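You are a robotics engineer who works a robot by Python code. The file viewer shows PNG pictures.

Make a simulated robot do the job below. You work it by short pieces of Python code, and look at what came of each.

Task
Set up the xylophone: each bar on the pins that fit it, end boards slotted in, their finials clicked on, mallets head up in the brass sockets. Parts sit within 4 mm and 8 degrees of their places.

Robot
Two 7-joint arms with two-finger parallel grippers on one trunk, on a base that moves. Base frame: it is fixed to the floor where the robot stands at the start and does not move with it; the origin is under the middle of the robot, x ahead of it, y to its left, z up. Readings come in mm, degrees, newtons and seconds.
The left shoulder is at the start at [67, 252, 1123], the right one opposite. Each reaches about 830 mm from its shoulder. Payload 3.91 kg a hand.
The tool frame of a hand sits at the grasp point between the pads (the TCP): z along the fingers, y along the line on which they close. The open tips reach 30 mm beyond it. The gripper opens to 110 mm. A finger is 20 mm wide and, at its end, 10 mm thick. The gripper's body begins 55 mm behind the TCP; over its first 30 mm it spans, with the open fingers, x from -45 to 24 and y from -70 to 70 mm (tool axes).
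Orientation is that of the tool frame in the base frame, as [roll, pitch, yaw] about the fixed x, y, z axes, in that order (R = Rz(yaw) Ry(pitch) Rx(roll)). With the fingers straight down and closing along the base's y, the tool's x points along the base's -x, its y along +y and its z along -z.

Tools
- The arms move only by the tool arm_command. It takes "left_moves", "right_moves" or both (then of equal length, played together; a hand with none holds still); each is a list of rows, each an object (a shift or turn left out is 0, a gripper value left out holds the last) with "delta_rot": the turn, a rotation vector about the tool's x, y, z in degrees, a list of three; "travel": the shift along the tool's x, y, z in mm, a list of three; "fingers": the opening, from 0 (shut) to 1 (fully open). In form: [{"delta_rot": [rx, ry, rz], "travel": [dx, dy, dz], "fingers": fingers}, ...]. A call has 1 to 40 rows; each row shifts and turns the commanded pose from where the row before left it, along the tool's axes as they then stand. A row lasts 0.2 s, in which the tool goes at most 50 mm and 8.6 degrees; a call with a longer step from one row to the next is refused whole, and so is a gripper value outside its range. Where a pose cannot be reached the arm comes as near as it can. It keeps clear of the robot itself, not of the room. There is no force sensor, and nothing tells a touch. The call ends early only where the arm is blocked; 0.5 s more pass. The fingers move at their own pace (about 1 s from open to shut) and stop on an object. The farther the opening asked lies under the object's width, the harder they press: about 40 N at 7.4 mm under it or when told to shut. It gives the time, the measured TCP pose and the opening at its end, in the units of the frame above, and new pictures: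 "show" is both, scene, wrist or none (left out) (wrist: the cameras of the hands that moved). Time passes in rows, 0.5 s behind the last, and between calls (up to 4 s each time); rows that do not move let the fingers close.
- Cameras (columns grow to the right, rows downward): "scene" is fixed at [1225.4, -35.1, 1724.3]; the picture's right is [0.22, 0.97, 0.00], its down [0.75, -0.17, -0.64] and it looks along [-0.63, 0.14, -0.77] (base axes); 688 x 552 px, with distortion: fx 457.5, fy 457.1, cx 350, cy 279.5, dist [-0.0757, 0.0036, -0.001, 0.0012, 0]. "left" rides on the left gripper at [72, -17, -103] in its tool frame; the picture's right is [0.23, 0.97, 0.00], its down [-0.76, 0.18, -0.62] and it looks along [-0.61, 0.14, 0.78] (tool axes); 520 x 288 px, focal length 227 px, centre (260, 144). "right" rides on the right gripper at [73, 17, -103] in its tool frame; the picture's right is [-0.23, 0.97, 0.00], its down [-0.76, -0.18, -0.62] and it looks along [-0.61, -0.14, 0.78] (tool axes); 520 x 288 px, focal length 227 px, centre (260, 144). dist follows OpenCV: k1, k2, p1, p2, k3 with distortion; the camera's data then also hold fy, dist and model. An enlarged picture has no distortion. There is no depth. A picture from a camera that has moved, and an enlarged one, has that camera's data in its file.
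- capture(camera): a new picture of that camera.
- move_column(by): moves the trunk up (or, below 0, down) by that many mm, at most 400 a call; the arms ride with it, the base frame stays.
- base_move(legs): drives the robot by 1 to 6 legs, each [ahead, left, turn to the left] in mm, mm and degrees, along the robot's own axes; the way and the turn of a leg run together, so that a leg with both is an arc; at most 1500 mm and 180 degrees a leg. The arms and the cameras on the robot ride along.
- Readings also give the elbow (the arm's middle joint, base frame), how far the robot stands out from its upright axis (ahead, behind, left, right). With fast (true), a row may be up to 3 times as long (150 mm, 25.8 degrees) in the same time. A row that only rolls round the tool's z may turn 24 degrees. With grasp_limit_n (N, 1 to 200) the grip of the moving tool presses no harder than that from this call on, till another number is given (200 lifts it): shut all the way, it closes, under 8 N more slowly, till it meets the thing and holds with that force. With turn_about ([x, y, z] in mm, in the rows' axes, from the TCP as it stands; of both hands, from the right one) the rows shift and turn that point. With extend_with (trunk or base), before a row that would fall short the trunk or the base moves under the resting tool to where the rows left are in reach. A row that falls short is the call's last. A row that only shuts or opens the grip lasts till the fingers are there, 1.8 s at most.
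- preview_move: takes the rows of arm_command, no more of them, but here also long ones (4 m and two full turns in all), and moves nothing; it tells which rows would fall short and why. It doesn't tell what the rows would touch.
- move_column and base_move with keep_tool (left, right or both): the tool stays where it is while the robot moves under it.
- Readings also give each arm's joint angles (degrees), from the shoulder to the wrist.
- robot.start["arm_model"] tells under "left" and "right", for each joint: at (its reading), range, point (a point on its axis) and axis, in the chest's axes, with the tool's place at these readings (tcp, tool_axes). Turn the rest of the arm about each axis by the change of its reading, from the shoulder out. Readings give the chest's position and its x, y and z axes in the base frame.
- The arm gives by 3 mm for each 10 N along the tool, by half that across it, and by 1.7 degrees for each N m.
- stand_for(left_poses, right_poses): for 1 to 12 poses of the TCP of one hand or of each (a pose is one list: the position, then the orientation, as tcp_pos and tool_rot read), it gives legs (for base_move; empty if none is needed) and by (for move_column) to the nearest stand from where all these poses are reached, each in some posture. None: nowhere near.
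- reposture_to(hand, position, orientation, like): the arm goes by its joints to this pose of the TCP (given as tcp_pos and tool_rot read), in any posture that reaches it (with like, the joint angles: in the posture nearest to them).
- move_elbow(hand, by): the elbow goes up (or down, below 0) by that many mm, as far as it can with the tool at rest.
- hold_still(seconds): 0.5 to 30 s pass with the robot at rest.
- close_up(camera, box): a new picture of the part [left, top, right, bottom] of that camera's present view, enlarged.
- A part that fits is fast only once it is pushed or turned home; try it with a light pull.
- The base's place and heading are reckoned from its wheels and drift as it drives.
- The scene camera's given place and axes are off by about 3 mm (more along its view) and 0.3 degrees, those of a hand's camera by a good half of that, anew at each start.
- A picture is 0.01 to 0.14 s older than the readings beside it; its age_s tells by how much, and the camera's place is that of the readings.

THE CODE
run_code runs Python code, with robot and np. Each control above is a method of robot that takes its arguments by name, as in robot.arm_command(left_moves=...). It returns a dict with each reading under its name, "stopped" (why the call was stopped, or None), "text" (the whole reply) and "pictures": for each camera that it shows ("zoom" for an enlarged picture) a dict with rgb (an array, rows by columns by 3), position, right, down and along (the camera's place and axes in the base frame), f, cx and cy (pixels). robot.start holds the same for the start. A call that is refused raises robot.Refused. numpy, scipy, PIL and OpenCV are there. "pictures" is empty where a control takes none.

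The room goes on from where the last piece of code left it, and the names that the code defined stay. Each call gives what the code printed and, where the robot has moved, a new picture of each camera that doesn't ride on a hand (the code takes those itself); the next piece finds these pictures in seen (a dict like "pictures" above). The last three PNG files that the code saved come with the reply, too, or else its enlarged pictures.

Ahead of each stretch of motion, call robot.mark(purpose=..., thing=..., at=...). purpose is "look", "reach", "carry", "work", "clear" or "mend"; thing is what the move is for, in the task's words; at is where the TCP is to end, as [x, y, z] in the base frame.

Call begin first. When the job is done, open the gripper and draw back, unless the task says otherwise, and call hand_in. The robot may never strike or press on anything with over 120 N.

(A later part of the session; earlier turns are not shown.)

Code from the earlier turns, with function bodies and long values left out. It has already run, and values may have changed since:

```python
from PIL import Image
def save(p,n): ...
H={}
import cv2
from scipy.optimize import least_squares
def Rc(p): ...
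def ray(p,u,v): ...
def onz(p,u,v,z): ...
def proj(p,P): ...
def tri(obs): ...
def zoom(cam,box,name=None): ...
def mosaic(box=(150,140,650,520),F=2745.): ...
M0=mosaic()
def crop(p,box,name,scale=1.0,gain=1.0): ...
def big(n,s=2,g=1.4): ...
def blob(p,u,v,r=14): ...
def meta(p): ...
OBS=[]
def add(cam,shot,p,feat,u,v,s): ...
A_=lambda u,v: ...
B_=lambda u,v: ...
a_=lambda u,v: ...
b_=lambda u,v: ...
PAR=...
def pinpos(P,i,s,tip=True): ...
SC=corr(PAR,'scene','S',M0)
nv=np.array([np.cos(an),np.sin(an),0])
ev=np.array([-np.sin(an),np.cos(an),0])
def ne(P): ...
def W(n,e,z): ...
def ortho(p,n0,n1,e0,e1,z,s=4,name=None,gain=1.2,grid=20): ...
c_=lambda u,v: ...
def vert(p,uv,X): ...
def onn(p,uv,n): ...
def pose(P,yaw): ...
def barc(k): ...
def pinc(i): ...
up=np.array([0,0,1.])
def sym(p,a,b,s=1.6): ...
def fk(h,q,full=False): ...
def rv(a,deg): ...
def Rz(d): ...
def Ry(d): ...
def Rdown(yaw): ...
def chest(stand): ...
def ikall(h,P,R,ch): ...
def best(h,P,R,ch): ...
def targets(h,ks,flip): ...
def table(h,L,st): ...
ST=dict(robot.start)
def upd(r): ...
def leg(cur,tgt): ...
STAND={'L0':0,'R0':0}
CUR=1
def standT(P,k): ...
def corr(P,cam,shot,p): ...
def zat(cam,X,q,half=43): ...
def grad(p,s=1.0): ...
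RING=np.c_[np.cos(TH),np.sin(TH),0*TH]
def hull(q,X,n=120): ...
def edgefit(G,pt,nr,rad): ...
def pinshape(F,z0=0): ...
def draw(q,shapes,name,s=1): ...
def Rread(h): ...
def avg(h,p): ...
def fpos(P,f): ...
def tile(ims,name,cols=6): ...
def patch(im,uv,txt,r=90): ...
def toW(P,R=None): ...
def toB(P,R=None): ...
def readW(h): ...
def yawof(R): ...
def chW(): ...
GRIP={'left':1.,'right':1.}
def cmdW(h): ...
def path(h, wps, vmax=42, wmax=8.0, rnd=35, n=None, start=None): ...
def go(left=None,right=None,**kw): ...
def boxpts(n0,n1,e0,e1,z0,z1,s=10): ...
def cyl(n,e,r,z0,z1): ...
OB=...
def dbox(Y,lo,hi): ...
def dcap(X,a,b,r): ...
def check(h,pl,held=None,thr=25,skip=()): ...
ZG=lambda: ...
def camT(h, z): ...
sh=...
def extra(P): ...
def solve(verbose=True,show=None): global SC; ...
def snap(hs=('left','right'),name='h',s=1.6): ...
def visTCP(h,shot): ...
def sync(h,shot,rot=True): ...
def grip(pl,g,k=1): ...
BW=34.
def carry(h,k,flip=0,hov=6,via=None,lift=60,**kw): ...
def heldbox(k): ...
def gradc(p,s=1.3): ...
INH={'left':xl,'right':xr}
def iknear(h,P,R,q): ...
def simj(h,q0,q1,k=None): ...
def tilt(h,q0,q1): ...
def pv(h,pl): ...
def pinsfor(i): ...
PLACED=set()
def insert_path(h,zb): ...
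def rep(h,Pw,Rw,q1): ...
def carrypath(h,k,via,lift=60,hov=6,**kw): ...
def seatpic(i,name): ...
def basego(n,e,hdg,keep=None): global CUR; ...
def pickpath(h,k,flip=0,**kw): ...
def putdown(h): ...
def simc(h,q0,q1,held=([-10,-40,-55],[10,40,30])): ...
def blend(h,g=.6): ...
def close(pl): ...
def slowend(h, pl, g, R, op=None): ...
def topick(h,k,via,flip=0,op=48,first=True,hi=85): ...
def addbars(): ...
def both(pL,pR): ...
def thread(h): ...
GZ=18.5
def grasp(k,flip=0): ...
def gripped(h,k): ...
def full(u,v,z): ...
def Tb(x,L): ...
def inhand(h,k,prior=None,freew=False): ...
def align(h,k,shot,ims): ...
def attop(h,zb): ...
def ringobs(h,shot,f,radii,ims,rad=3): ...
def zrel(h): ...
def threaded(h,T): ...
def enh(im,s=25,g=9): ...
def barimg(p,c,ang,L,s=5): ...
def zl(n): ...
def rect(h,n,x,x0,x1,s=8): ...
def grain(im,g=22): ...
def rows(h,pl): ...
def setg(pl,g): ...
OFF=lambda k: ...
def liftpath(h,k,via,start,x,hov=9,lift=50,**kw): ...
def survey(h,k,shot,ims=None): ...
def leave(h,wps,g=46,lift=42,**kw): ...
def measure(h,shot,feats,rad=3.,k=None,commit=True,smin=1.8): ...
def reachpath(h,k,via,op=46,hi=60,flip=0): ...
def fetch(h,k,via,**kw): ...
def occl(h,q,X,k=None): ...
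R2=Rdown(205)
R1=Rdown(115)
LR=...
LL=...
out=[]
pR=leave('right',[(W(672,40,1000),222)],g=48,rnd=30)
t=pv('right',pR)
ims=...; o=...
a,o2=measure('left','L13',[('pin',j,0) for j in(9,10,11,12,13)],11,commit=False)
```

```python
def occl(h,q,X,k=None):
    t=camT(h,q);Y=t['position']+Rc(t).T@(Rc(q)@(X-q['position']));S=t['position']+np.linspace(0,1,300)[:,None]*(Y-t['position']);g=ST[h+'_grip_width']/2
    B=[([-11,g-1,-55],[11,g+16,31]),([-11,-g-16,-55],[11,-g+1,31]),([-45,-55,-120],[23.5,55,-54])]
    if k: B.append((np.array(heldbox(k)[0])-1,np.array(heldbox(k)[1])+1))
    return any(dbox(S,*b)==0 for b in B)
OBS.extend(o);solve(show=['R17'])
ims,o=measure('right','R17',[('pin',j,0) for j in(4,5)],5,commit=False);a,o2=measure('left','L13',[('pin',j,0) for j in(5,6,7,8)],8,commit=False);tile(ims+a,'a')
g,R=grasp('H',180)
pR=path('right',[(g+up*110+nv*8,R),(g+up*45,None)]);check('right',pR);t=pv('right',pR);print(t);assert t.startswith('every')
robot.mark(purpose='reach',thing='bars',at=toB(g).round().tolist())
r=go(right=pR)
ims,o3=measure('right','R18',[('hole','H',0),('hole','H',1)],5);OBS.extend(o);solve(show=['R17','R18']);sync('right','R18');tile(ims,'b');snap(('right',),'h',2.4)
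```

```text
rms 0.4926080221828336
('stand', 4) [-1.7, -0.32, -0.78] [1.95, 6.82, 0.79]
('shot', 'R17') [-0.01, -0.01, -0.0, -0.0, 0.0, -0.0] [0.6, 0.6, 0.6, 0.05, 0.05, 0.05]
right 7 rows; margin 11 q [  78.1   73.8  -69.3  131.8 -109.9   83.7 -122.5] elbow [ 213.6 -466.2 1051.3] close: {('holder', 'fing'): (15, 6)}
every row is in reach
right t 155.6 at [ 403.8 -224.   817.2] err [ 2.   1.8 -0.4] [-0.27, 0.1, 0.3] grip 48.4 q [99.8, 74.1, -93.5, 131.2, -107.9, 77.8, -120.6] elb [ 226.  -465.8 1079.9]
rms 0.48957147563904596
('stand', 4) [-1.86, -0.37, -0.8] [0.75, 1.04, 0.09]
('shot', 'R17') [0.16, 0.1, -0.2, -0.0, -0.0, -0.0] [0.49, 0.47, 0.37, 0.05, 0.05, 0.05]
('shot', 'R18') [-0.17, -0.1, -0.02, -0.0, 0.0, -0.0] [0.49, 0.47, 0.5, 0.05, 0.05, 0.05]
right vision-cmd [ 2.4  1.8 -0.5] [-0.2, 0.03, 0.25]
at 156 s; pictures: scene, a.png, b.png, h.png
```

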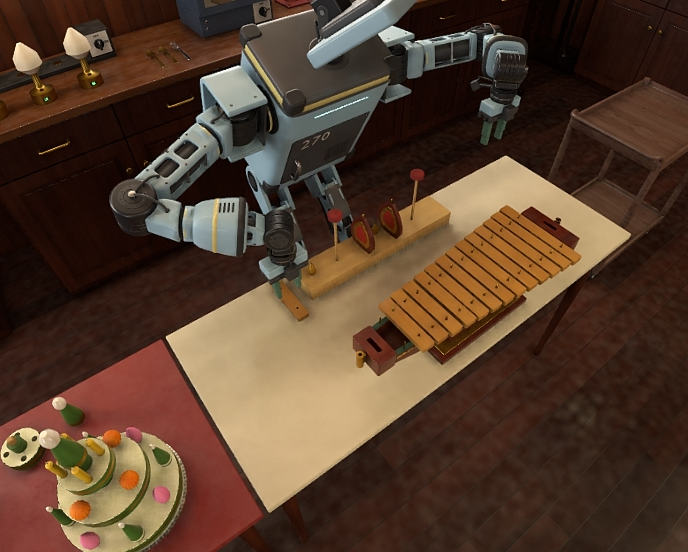

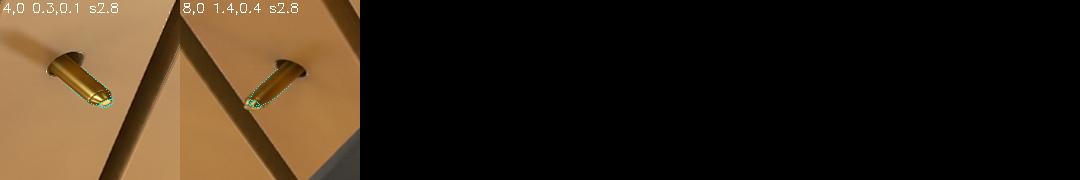

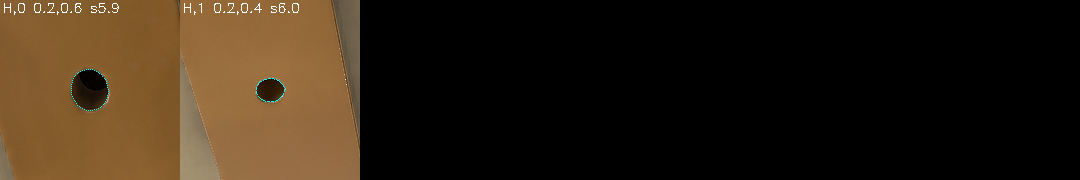

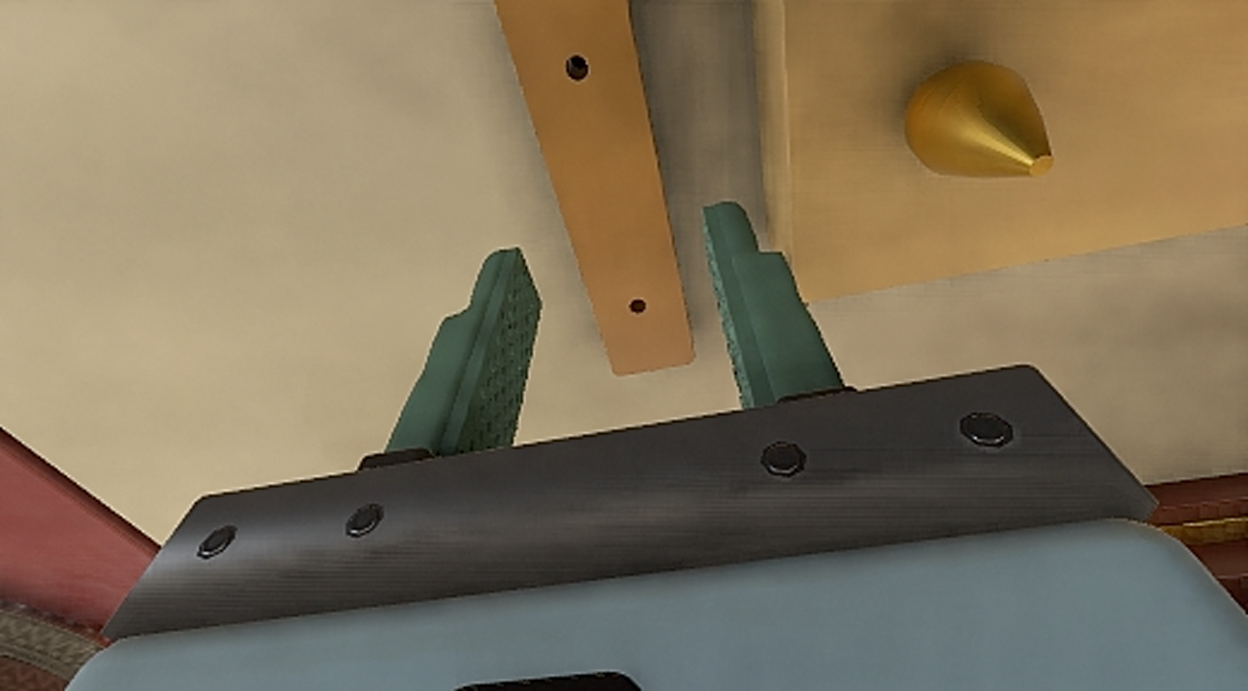

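```python
p0=avg('right',H['right']);FZ=zoom('right',[360,10,460,85]);FZ['position']=p0['position'];FQ=corr(PAR,'right','R18',FZ);draw(FQ,[],'b',2)
g,R=grasp('H',180);INH['right']=np.array([0,0,GZ,0,0,0,BW]);op=48
pl=setg(path('right',[(g+up*20,R),(g+up*8,None)],vmax=20,rnd=8),op)+[(g+up*2,R,op),(g,R,op),(g,R,op),(g,R,0)]
pl+=liftpath('right','H',[(W(500,-210,935),205)],(g,R),INH['right'],hov=9,lift=35);t=pv('right',pl);print(len(pl),t);assert t.startswith('every')
robot.mark(purpose='carry',thing='bars',at=toB(pl[-1][0]).round().tolist())
r=go(right=pl);tile(survey('right','H','R19'),'a');snap(('right',),'h',2)
```

```text
right 14 rows; margin 13 q [ 117.5   24.8  -88.4   54.8  -91.2   90.8 -149.9] elbow [ 427.9 -265.9 1119.2] close: {('finR', 'body'): (9, 0), ('pins', 'held'): (9, 13), ('bars', 'held'): (22, 13)}
21 every row is in reach
right t 160.6 at [ 708.6 -139.2  935.4] err [ 0.1 -1.3  2.3] [0.36, -0.05, 0.0] grip 33.0 q [116.1, 25.4, -84.6, 55.8, -94.0, 92.4, -149.7] elb [ 428.2 -268.2 1113.8]
3 pins
right H in hand [0.08, 0.02, 18.12, -0.27, 0.44, -0.13, 34.05] holes 2 edges 34 rms 0.44
rms 0.49016413821035815
('stand', 4) [-2.12, -0.57, -0.75] [0.68, 0.97, 0.08]
('shot', 'R19') [-0.32, 0.37, -0.5, -0.0, 0.01, 0.01] [0.44, 0.45, 0.41, 0.05, 0.05, 0.05]
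  joint fit [0.03, 0.01, 18.24, -0.01, 0.41, -0.13, 34.03] [0.12, 0.11, -0.04, 0.0, -0.0, 0.0] scene res [-0.2 -0.1]
   H hole 0 minus pin apex [-0. -1. 11.]
   H hole 1 minus pin apex [-0.1 -1.  10.8]
  turn needed [-0.14, -0.23, -0.06]
right vision-cmd [ 0.  -1.7  1.6] [0.31, -0.14, -0.1]
at 161 s; pictures: scene, b.png, a.png, h.png
```

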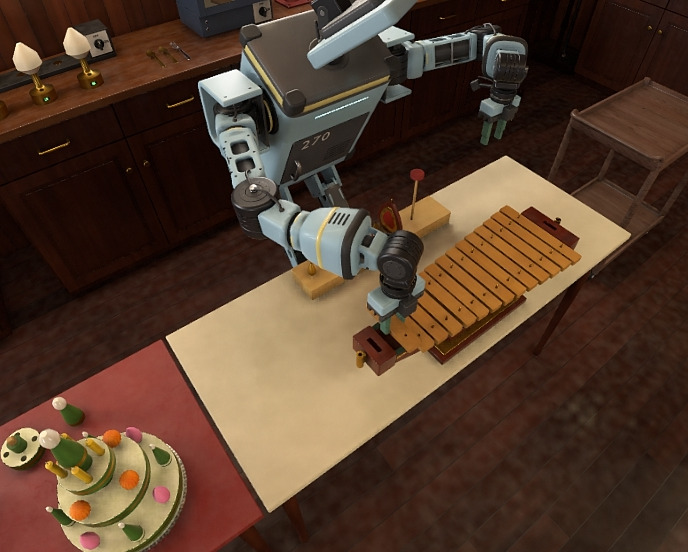

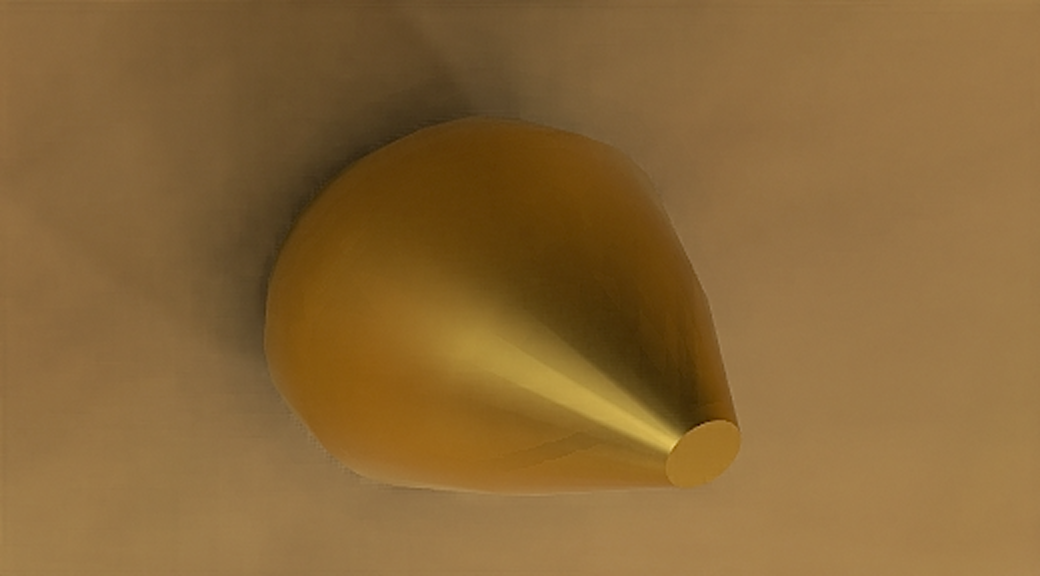

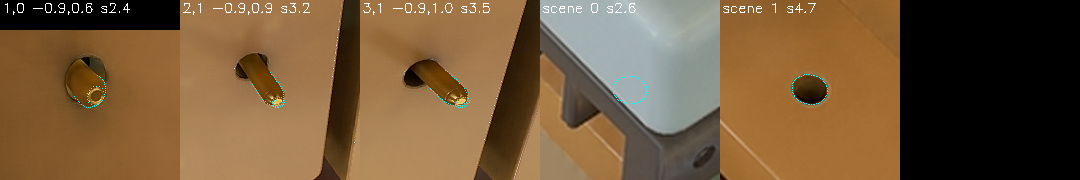

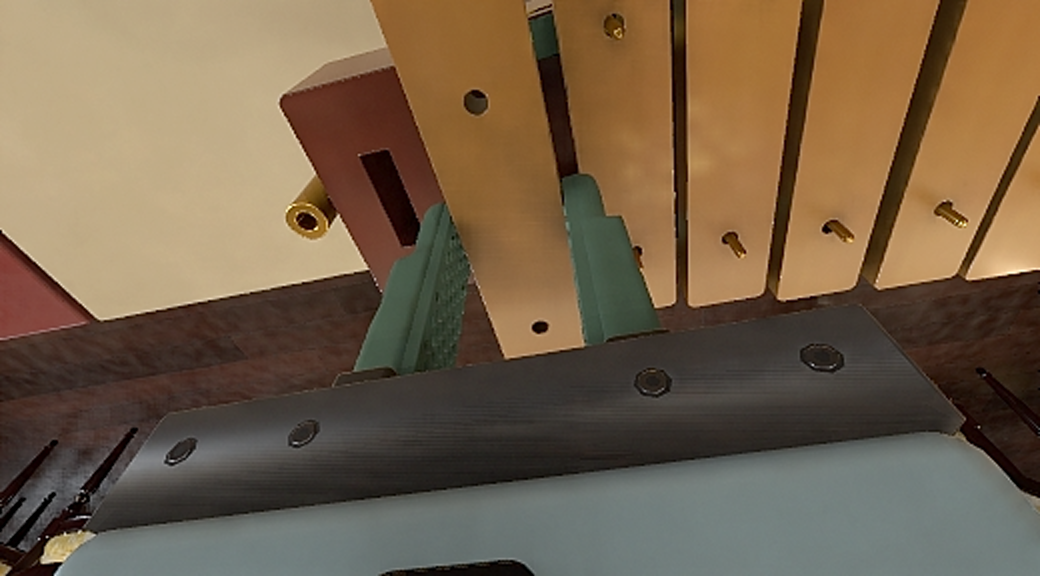

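```python
ims=[];OBS.append(ringobs('right','R19',('pt','sockR'),(4.6,8.5),ims));solve(show=['R19']);align('right','H','R19',ims);tile(ims,'a')
p0=avg('right',H['right']);SR=zoom('right',[130,60,250,130]);SR['position']=p0['position'];q=corr(PAR,'right','R19',SR)
draw(q,[(proj(q,np.array([PAR[('pt',f'slR{i}')]+d for i in range(4) for d in np.r_[RING*.4]])),(0,255,255))],'b',2.5)
assert np.abs(PAR[('shot','R19')][3:]).max()<.12
thread('right')
```

```text
rms 0.48978035016913946
('stand', 4) [-2.12, -0.51, -0.75] [0.68, 0.95, 0.07]
('shot', 'R19') [-0.35, 0.36, -0.45, -0.0, 0.01, 0.01] [0.44, 0.45, 0.35, 0.05, 0.05, 0.05]
  joint fit [-0.0, -0.0, 18.3, 0.01, 0.37, -0.13, 34.03] [0.15, 0.14, -0.04, 0.0, -0.0, 0.0] scene res [-0.2 -0.2]
   H hole 0 minus pin apex [-0.  -1.1 10.9]
   H hole 1 minus pin apex [-0.1 -1.  10.8]
  turn needed [-0.16, -0.2, -0.05]
right vision-cmd [-0. -0.  0.] [0.0, 0.0, -0.0]
right t 162.0 at [ 707.6 -137.9  909.4] err [-0.7 -0.  -1.3] [0.2, 0.28, 0.16] grip 33.0 q [113.9, 25.4, -85.1, 55.8, -94.8, 90.1, -149.6] elb [ 426.5 -269.  1098.9]
right H in hand [0.25, 0.07, 17.82, -0.25, 0.69, -0.09, 34.08] holes 2 edges 34 rms 0.55
threaded True
at 162 s; pictures: scene, a.png, b.png, t.png
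```

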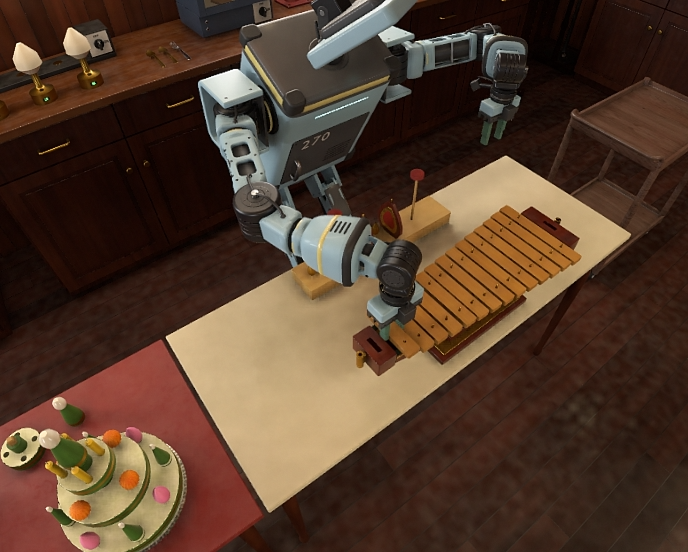

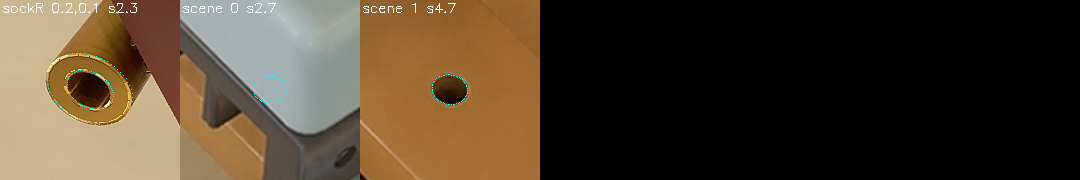

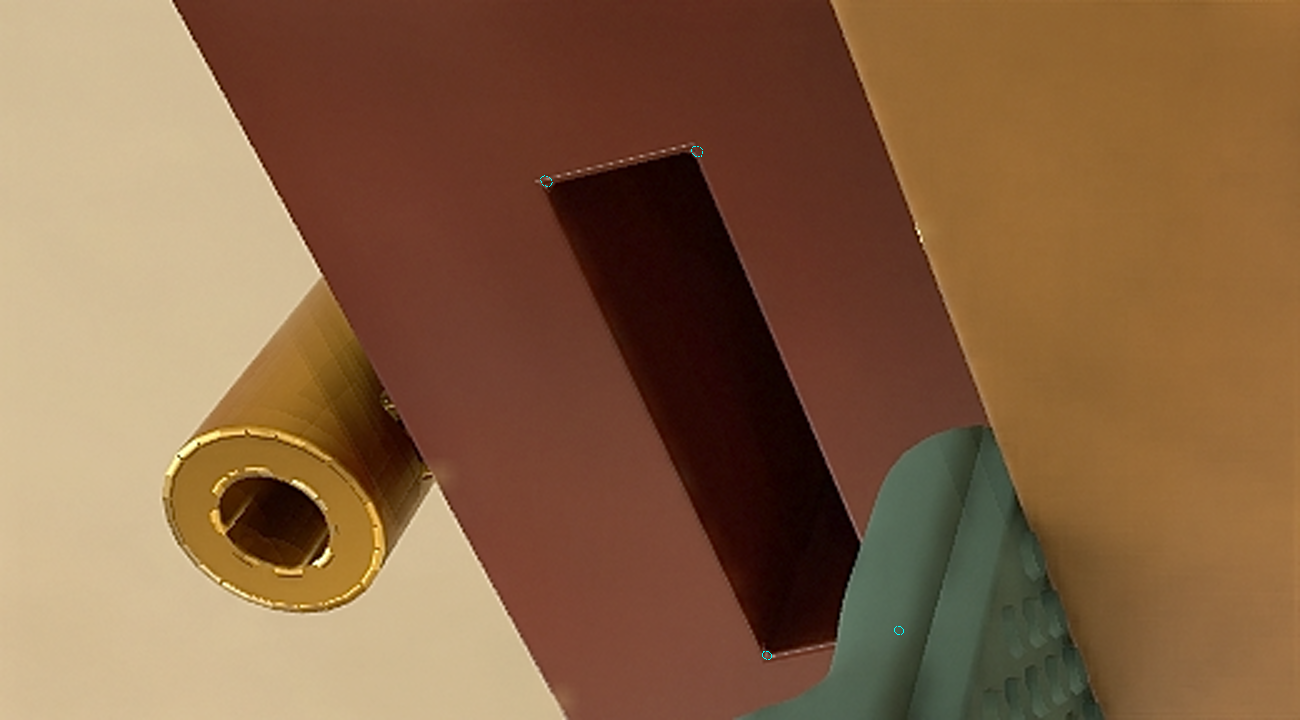

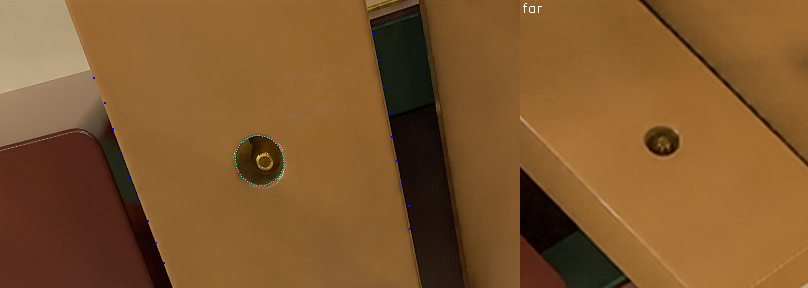

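```python
b3=lambda u,v:np.array([1270+u/3,390+v/3])
pairs=[[((236,378),(309,441)),((122,437),(410,675)),((70,545),(458,880)),((68,640),(460,1005)),((120,800),(400,1062))],
       [((751,111),(826,173)),((622,182),(920,410)),((563,285),(960,615)),((553,375),(953,728)),((601,548),(885,790))]]
back=[{0:(356,415),2:(511,858),3:(509,978)},{0:(869,150),2:(1008,590),3:(999,703)}]
def bres(x):
    w,z,t=x[:5],np.r_[x[5:9],0],x[9];r=[]
    for b in(0,1):
        n0,e0,a=x[10+3*b:13+3*b];u=Rz(a)@nv;v=Rz(a)@ev;C=W(n0,e0,778.)
        for i,(p,q) in enumerate(pairs[b]):
            k=.3 if i==1 else 1
            r+=[k*(proj(SC,C-u*w[i]-v*t/2+up*z[i])-b3(*p)),k*(proj(SC,C+u*w[i]-v*t/2+up*z[i])-b3(*q))]
        for i,q in back[b].items(): r.append(proj(SC,C+u*w[i]+v*t/2+up*z[i]-0)-b3(*q))
    return np.concatenate(r)
f=least_squares(bres,[11,30,45,48,36,110,80,45,20,12,386,35,0,386,136,0]);print(f.x,np.abs(f.fun).max());EBW,EBZ,EBT=f.x[:5],np.r_[f.x[5:9],0],f.x[9];EB=[f.x[10:13],f.x[13:16]]
for b,uv in((0,(298,333)),(1,(815,67))): print('peg top',ne(vert(SC,b3(*uv),W(*EB[b][:2],0))[0]))
o_,d_=ray(SC,*b3(240,473));print('emblem apex',ne(o_+d_*(EB[0][0]-o_@nv)/(d_@nv)))
X,e=tri([(SC,1000+333/6,740+358/6),(FQ,703/2,454/2)]);print('finial tip',ne(X),e);FINR=X
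FP=[(0,7.5),(6,10.5),(14,11.5),(27,7.5),(40,2)]
def finshape(B,prof=None): return np.concatenate([B+RING*r_+up*h_ for h_,r_ in (prof or FP)])
B=np.r_[X[:2],778]
a=draw(FQ,[(hull(FQ,finshape(B,[(0,7.5),(6,10.5),(14,11.5),(27,7.5),(X[2]-778,2)]),300)[0],(0,255,255))],'a',2)
im=draw(SC,[(hull(SC,finshape(B,[(0,7.5),(6,10.5),(14,11.5),(27,7.5),(X[2]-778,2)]),300)[0],(0,255,255))],None,5);Image.fromarray(im[5*780:5*890,5*1010:5*1110]).save('b.png')
```

```text
[  8.9  34.6  48.3  50.5  36.1 111.3  81.2  48.8  25.5   9.4 386.7  36.2  -0.  387.7 136.4  -0.4] 2.883619767498658
peg top [386.8  36.3 901.8]
peg top [387.8 136.4 902. ]
emblem apex [386.7  25.9 879.5]
finial tip [ 385.  -137.7  819.5] [0.1, 0.1]
at 162 s; pictures: a.png, b.png
```

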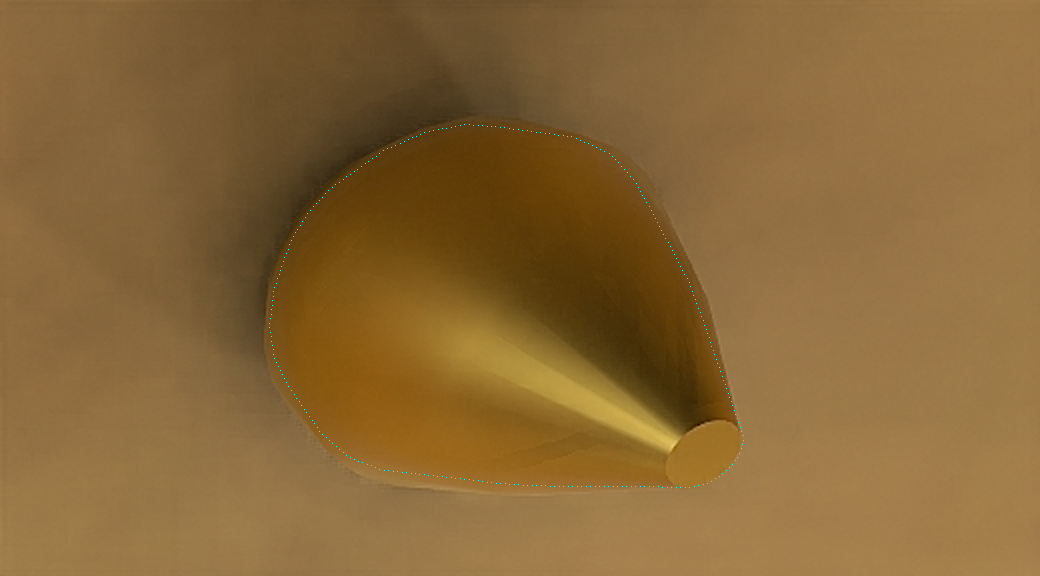

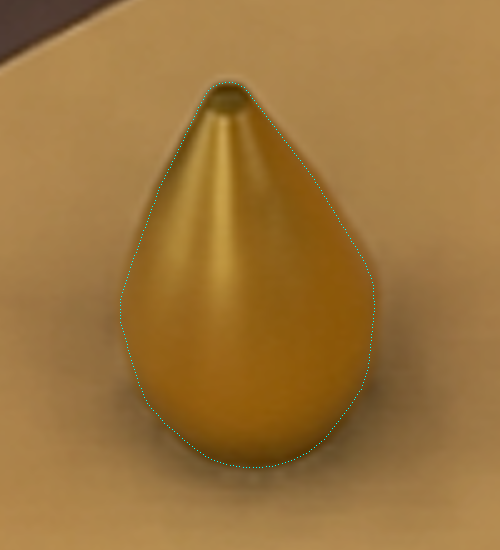

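```python
FP=[(0,7.6),(6,10.8),(14,12.),(27,8.),(41.5,2)]
G=grad(M0);MAL={}
for nm,uv in(('R',c_(389,142)),('L',(678/.4,100/.4))):
    X=onz(SC,*uv,951.5);pt,nr=hull(SC,np.r_[X+RING*19,X-16*up+RING*19]);d,sc=edgefit(G,pt,nr,12);MAL[nm]=onz(SC,*(proj(SC,X)+d),951.5);print(nm,ne(MAL[nm]),sc)
    if nm=='R': sh=[]
    sh.append((pt+d,(0,255,255)))
im=draw(SC,sh,None,3);tile([patch(im,proj(SC,MAL[n_])*3,n_,220) for n_ in'RL'],'b',2)
robot_path=leave('right',[(W(520,25,985),205),(W(392,36,985),None),(W(386.7,36.2,950),None)],g=40,rnd=30);pR=robot_path;check('right',pR);t=pv('right',pR);print(t);assert t.startswith('every')
robot.mark(purpose='reach',thing='end boards',at=toB(W(386.7,36.2,878)).round().tolist())
r=go(right=pR);PLACED.add(0);addbars();blend('right');snap(('right',),'h',2.4);seatpic(0,'a.png')
```

```text
R [383.6 -54.4 951.5] 2.4841504401266916
L [389.5 223.8 951.5] 2.643544194740513
right 14 rows; margin 6 q [102.4  22.2 -71.1 128.2 -94.  108.9 -76.9] elbow [ 423.4 -254.1 1042.4] close: {('blkR', 'fing'): (6, 0), ('bars', 'fing'): (1, 0), ('eb1', 'fing'): (18, 13)}
every row is in reach
right t 165.4 at [385.8  37.3 950.7] err [-0.9  1.1  0.7] [-0.05, -0.36, 0.15] grip 40.3 q [117.3, 24.9, -85.0, 128.4, -87.9, 94.4, -76.4] elb [ 424.8 -267.5 1117.1]
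at 165 s; pictures: scene, b.png, h.png, a.png
```

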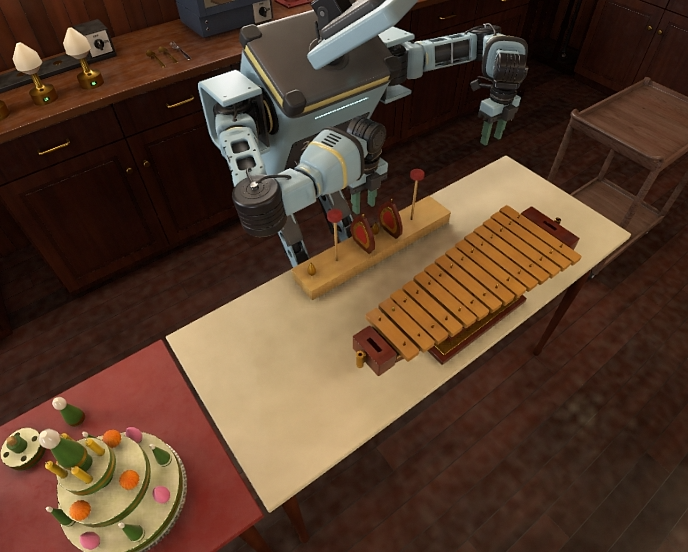

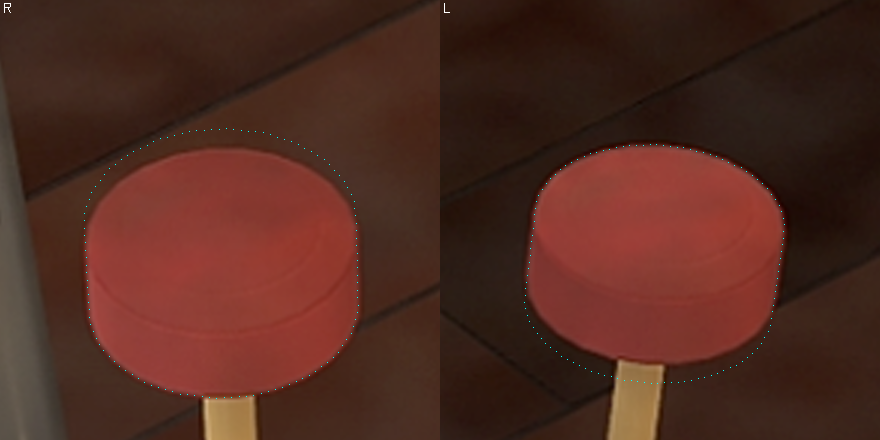

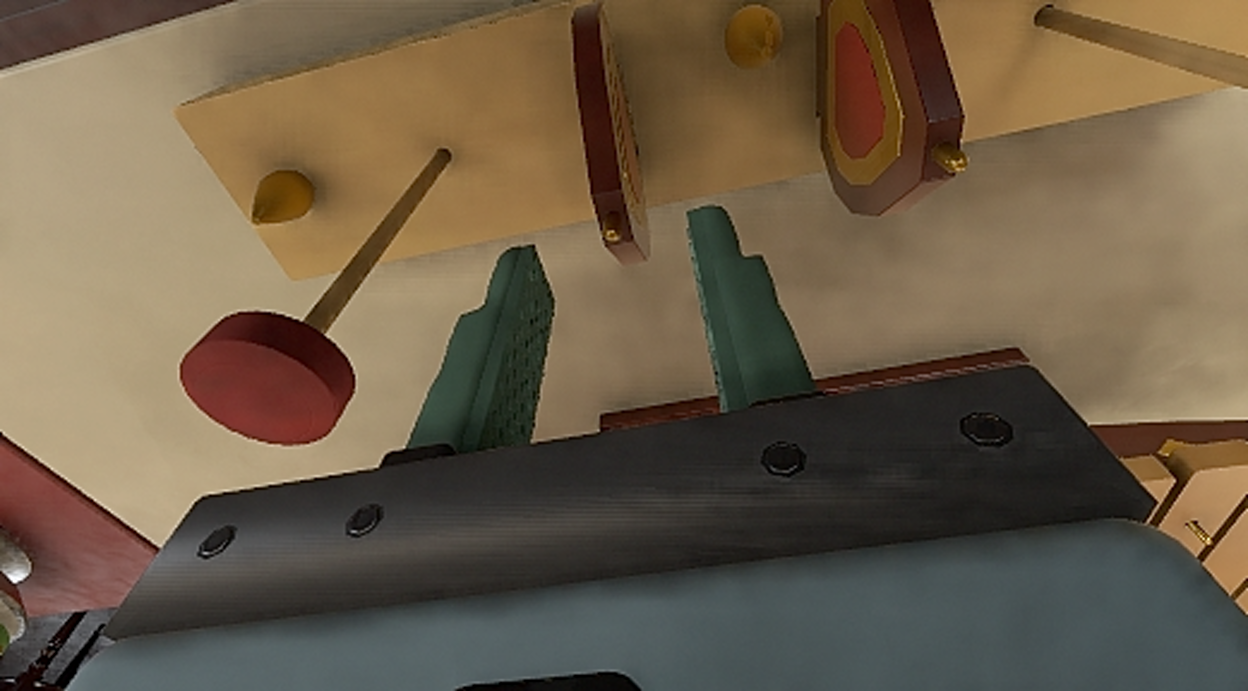

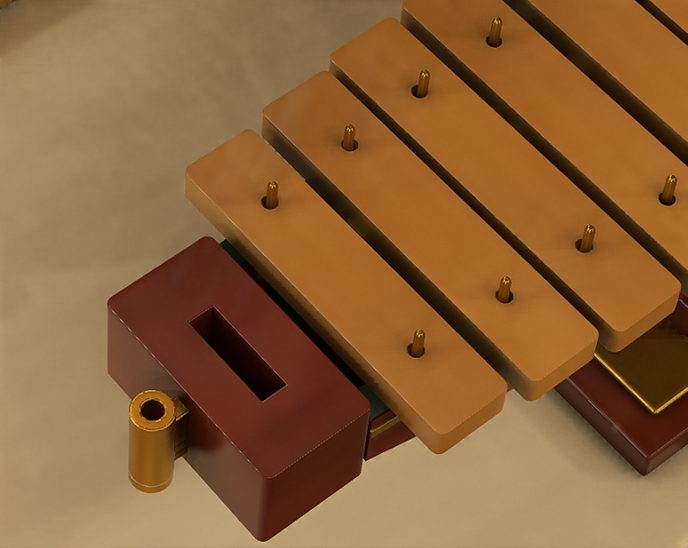

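```python
STAND['R20']=CUR;p0=avg('right',H['right']);q0=corr(PAR,'right','R20',p0);ZZ={}
def hz(h,shot,X,half=43):
    p0=avg(h,H[h]);z=zat(h,X,corr(PAR,h,shot,p0),half);z['position']=p0['position'];return z
ims=[]
for nm,X in dict(finR=FINR,fin2=W(360,86,819),peg1=W(386.8,36.3,897),peg2=W(387.8,136.4,897),malR=MAL['R'],holeR=W(386,-55,778)).items():
    ZZ[nm]=hz('right','R20',X,43 if nm!='malR' else 60);q=corr(PAR,'right','R20',ZZ[nm]);ims.append(draw(q,[(proj(q,X+RING*.6),(0,255,255))],None))
tile(ims,'a',3)
```

```text
at 165 s; pictures: a.png
```

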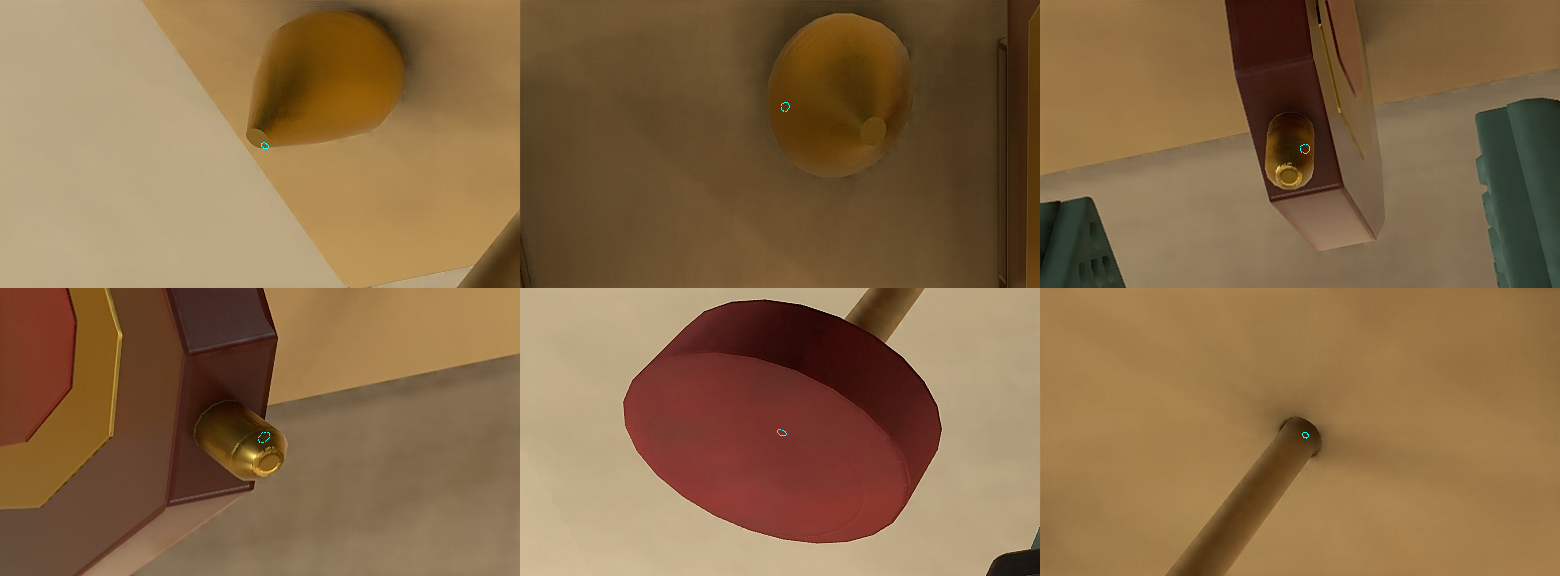

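```python
uvR=proj(SC,MAL['R'])+np.array([2,20])/3
for nm,a,b in[('finR',(257,138),(1000+333/6,740+358/6)),('fin2',(353,131),b3(521,496)),('peg1',(249,177),b3(298,333)),('peg2',(268,172),b3(815,67)),('malR',(249,156),uvR),('holeR',(261,150),c_(407,535))]:
    add('right','R20',ZZ[nm],('pt',nm),*a,1. if nm!='malR' else 3);add('scene','S',M0,('pt',nm),*b,.7 if nm!='malR' else 1.5);PAR[('pt',nm)]=tri([(corr(PAR,'right','R20',ZZ[nm]),*a),(SC,*b)])[0]
add('right','R18',FZ,('pt','finR'),703/2,454/2,1)
solve(show=['R20']);sync('right','R20')
for nm in('finR','fin2','peg1','peg2','malR','holeR'): print(nm,ne(PAR[('pt',nm)]))
def boardpts(C,a=0,t=10.,tenon=None):
    u=Rz(a)@nv;v=Rz(a)@ev;prof=[(-w,z) for w,z in zip(EBW,EBZ)][::-1]+list(zip(EBW,EBZ));out=[]
    for s_ in(-1,1):
        V=[C+u*w+v*s_*t/2+up*z for w,z in prof]
        for i in range(len(V)): out+=[V[i]+(V[(i+1)%len(V)]-V[i])*f for f in np.linspace(0,1,40)]
    return np.array(out)
z=hz('right','R20',W(375,85,850),130);q=corr(PAR,'right','R20',z)
draw(q,[(proj(q,boardpts(np.r_[PAR[('pt',p)][:2],PAR[('pt',p)][2]-124.5],-.4)),(0,255,255)) for p in('peg1','peg2')],'a',2.6)
```

```text
rms 0.48913211198136025
('stand', 4) [-1.92, -0.07, -0.76] [0.66, 0.89, 0.07]
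('shot', 'R20') [0.62, 0.83, 0.37, 0.01, -0.02, 0.03] [0.46, 0.47, 0.4, 0.05, 0.05, 0.05]
right vision-cmd [0.1 0.2 0.6] [-0.14, -0.14, -0.11]
finR [ 384.9 -137.7  819.5]
fin2 [367.6  99.4 819.3]
peg1 [388.3  35.1 903.6]
peg2 [389.  134.9 903.3]
malR [386.7 -57.  951.6]
holeR [387.7 -55.3 778.6]
at 165 s; pictures: a.png
```

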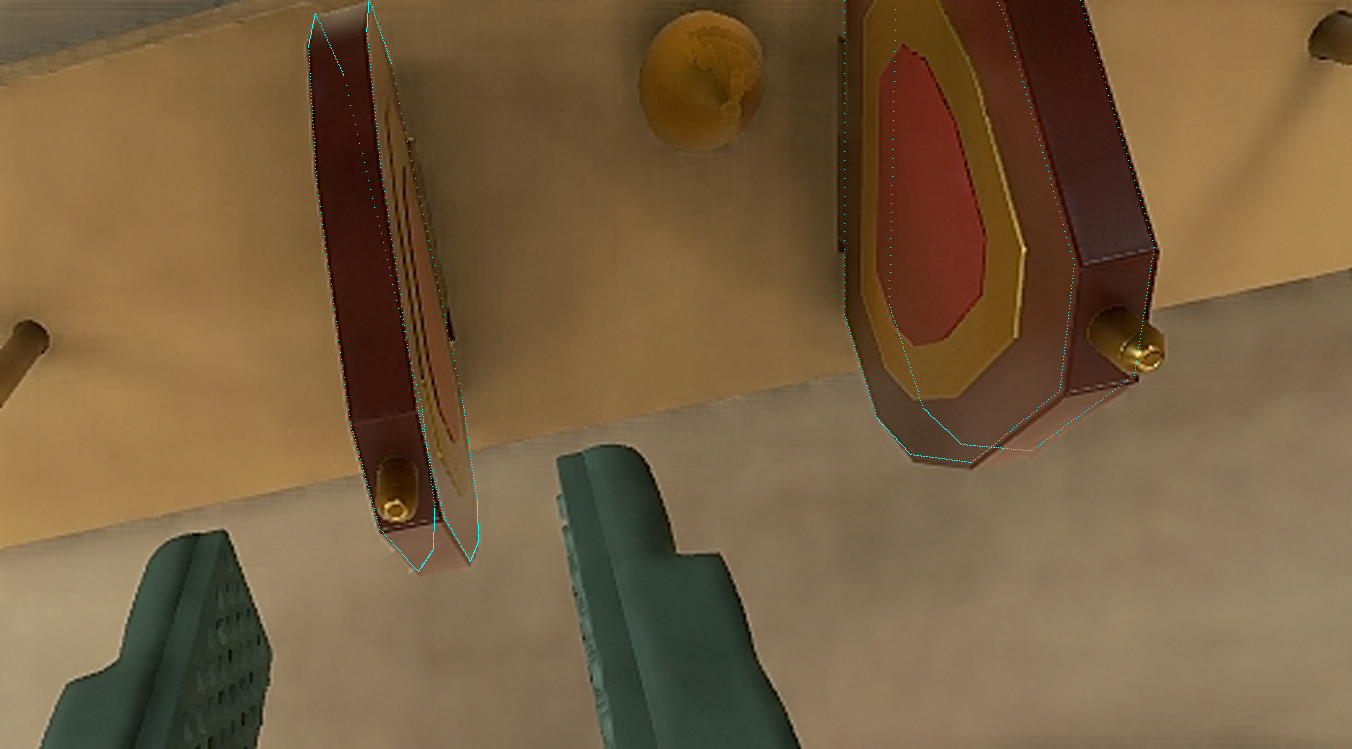

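```python
OB['malR']=np.r_[cyl(387.5,-56,4,778,938),cyl(386.7,-57,19,939,952)];OB['fin2']=cyl(367.6,99.4,12,778,820);OB['finR']=cyl(385,-137.7,12,778,820)
OB['eb2']=boardpts(W(389,135,779),t=13)[::3];OB['eb2']=np.r_[OB['eb2'],cyl(389,135,3,890,904)];OB.pop('eb1')
SLOT={'right':W(708.4,-187.8,873.9),'left':W(708.2,432.,874.1)};HB=([-51,-7,-24],[51,7,136])
g=W(388.2,35.2,880);R=Rdown(204.6);op=40
pR=setg(path('right',[(g+up*50,R),(g+up*8,None)],vmax=22,rnd=8),op)+[(g+up*2,R,op),(g,R,op),(g,R,op),(g,R,0)];check('right',pR)
robot.mark(purpose='reach',thing='end boards',at=toB(g).round().tolist())
r=go(right=pR);blend('right')
H['right']=robot.capture(camera='right')['pictures']['right'];STAND['R21']=CUR
z=hz('right','R21',W(375,35,850),110);q=corr(PAR,'right','R21',z);draw(q,[(proj(q,boardpts(W(388.3,35.1,779),-.4)),(0,255,255))],'a',2.4)
zoom('scene',[310,160,424,251],'b')
```

```text
right 8 rows; margin 15 q [ 107.5   26.   -89.5  127.9 -100.1   92.6  -77.8] elbow [ 422.  -271.3 1061.5] close: {('malR', 'body'): (3, 3)}
right t 167.5 at [388.4  36.2 878.4] err [ 0.2  1.  -1.6] [-0.04, 0.09, 0.04] grip 9.6 q [109.7, 25.9, -91.9, 127.5, -99.3, 90.1, -77.7] elb [ 424.1 -271.9 1074.1]
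at 168 s; pictures: scene, a.png, b.png
```

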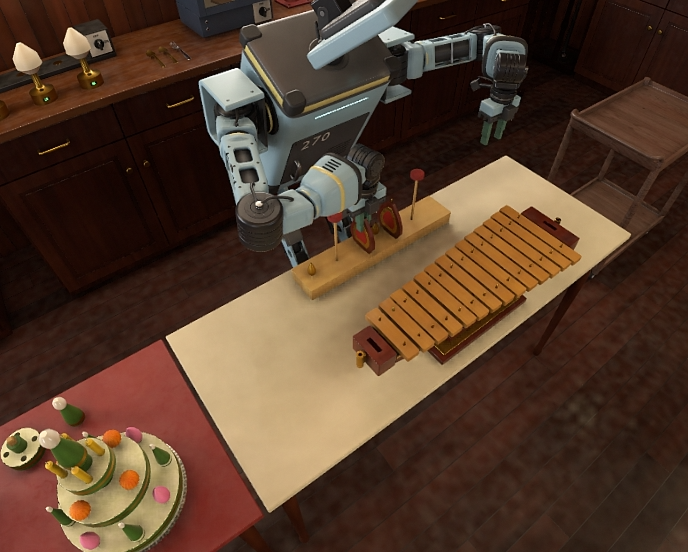

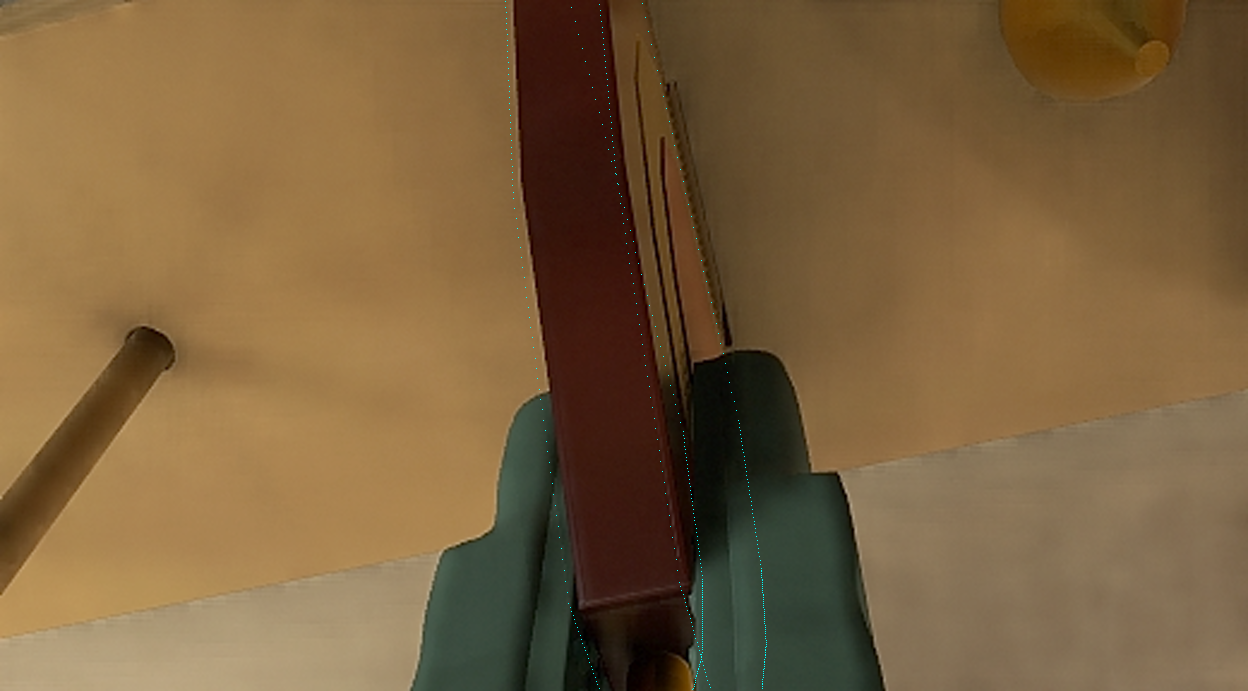

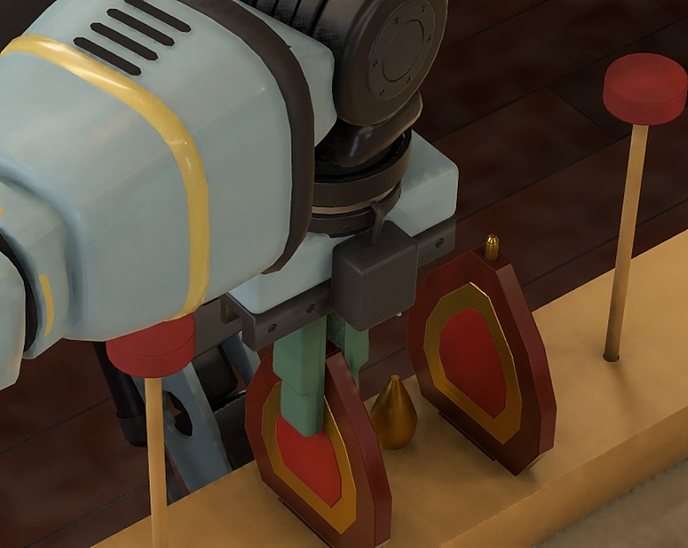

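```python
P,R=cmdW('right');S=SLOT['right']
pR=[(P+up*d,R,0) for d in(2,8,18)]+setg(path('right',[(P+up*62,None),(W(480,15,985),205),(W(570,-150,1032),None),(S+up*158,None),(S+up*146,None)],start=(P+up*18,R),rnd=30),0);check('right',pR,HB,skip=('holder',))
blend('left',1.)
pL=setg(path('left',[(W(395,150,1008),204.6),(W(389,135,985),None),(W(389,135,950),None)],rnd=30),40);P0,R0=cmdW('left');pL=[(P0,R0,GRIP['left']*110)]*4+pL;check('left',pL)
robot.mark(purpose='carry',thing='end boards',at=toB(pR[-1][0]).round().tolist())
r=both(pL,pR);blend('right');blend('left');snap(s=1.6)
z=zat('scene',S+up*40,SC);save(z,'b.png')
```

```text
right 17 rows; margin 9 q [ 124.2   28.1  -83.5   51.8  -91.6  100.6 -156. ] elbow [ 420.4 -283.3 1154.5] close: {('malR', 'body'): (4, 2), ('bars', 'held'): (17, 12), ('blkR', 'held'): (10, 16), ('pins', 'held'): (22, 13)}
left 15 rows; margin 8 q [114.1  20.  -82.2 124.7  90.4 -97.4 103.9] elbow [ 435.3  437.3 1100. ] close: {('malL', 'fing'): (23, 9), ('eb2', 'fing'): (16, 14)}
every row is in reach
left t 171.4 at [388.5 134.4 950.1] err [-0.5 -0.6  0.1] [-0.27, 0.1, 0.14] grip 40.3 q [120.7, 20.7, -88.2, 124.7, 93.5, -90.6, 103.7] elb [ 436.1  437.8 1133.7]
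right t 171.4 at [ 707.9 -189.2 1017. ] err [-0.5 -1.4 -2.9] [-0.22, 0.23, 0.04] grip 9.5 q [123.9, 28.0, -83.3, 51.3, -91.9, 100.7, -156.4] elb [ 420.4 -285.4 1154.2]
at 171 s; pictures: scene, h.png, b.png
```

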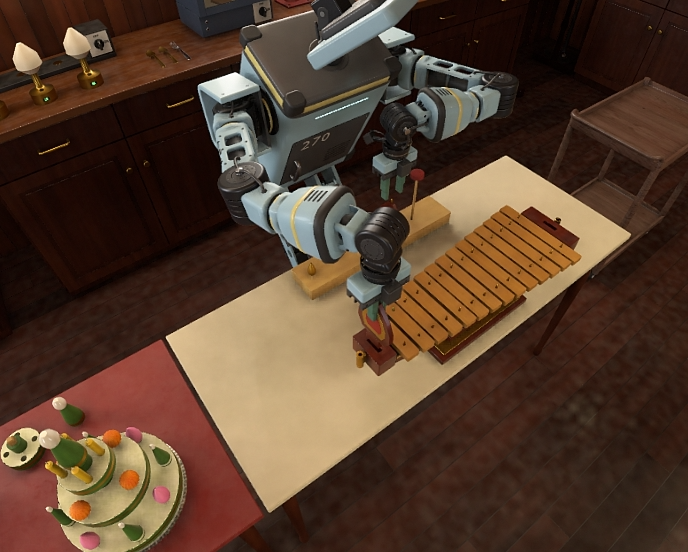

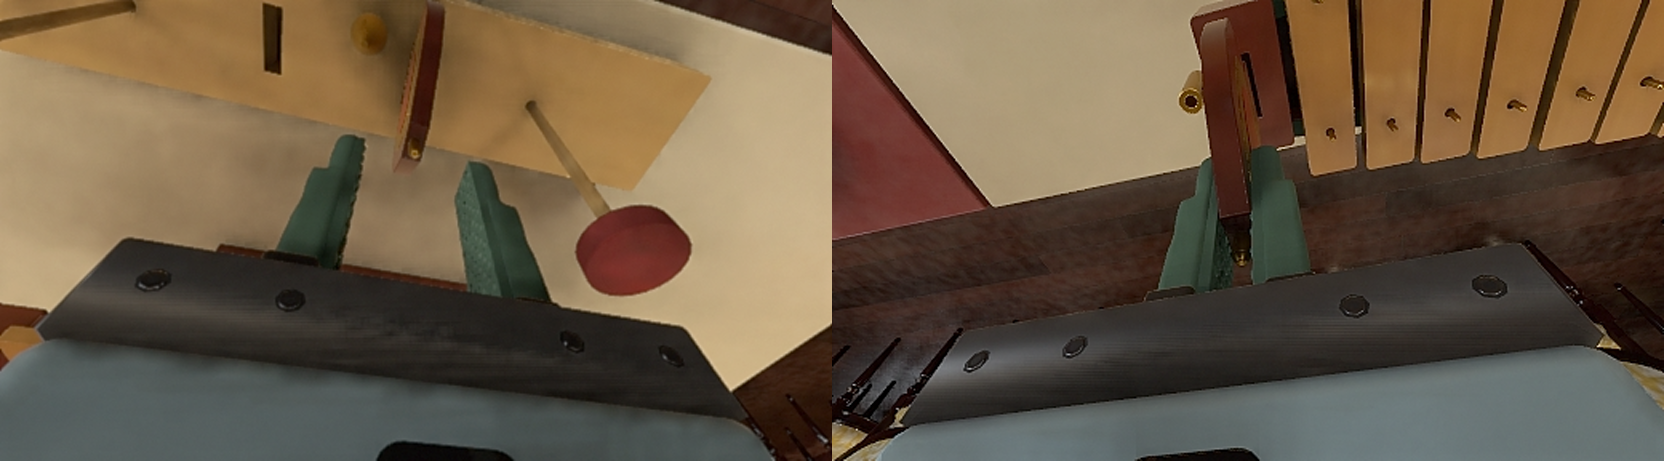

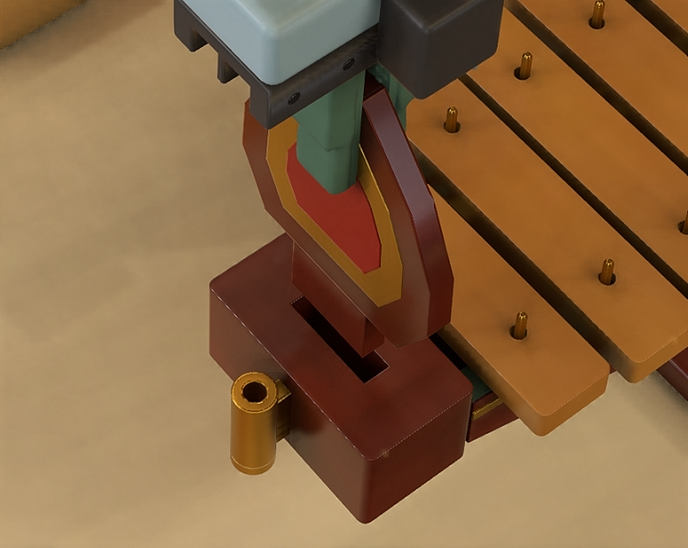

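```python
ims,o=measure('right','R22',[('pin',j,1) for j in range(0,5)]+[('pin',0,0)],3);OBS.append(ringobs('right','R22',('pt','sockR'),(4.6,8.5),ims));solve(show=['R22']);sync('right','R22')
def bmodel(tw=20,tl=26,t=10.):
    # edges in the board's own axes: x along n, y along e, z up from the shoulder
    prof=[(-w,z) for w,z in zip(EBW,EBZ)][::-1]+list(zip(EBW,EBZ))+[(tw,0),(tw,-tl),(-tw,-tl),(-tw,0)];E=[]
    for s_ in(-1,1):
        V=[np.array([w,s_*t/2,z]) for w,z in prof]
        E+=[(V[i],V[(i+1)%len(V)]) for i in range(len(V))]
    E+=[(np.array([w,-t/2,z]),np.array([w,t/2,z])) for w,z in prof];return E
def samp(E,n=30): return np.concatenate([a+np.linspace(0,1,n)[:,None]*(b-a) for a,b in E])
B2T=np.diag([-1.,1,-1])
def bworld(h,shot,x,L):
    P,R=visTCP(h,shot);return P+(Tb(x,np.asarray(L)@B2T))@R.T
xb=np.array([0,0,100,0,0,0.])
ZS=zat('scene',S+up*45,SC);QS=corr(PAR,'scene','S',ZS);ZH=hz('right','R22',S+up*35,80);QH=corr(PAR,'right','R22',ZH)
def show(q,X,box,name,s,g=1.6):
    im=cv2.resize((255*(q['rgb']/255.)**(1/g)).astype(np.uint8),None,fx=s,fy=s,interpolation=cv2.INTER_CUBIC)
    if X is not None:
        for u,v in proj(q,X)*s-.5:
            if 0<=u<im.shape[1]-1 and 0<=v<im.shape[0]-1: im[int(round(v)),int(round(u))]=(0,255,255)
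    Image.fromarray(im[int(box[1]*s):int(box[3]*s),int(box[0]*s):int(box[2]*s)]).save(name+'.png')
X=bworld('right','R22',xb,samp(bmodel(),16));show(QS,X,(220,80,480,420),'a',3.5);show(QH,X,(150,0,400,288),'b',4);tile(ims,'c')
```

```text
rms 0.49159770256168955
('stand', 4) [-1.9, -0.06, -0.77] [0.64, 0.85, 0.07]
('shot', 'R22') [-0.05, -0.18, 0.36, 0.01, 0.0, -0.02] [0.39, 0.39, 0.35, 0.05, 0.05, 0.05]
right vision-cmd [ 0.4 -0.5 -1.3] [0.01, 0.1, -0.0]
at 171 s; pictures: a.png, b.png, c.png
```

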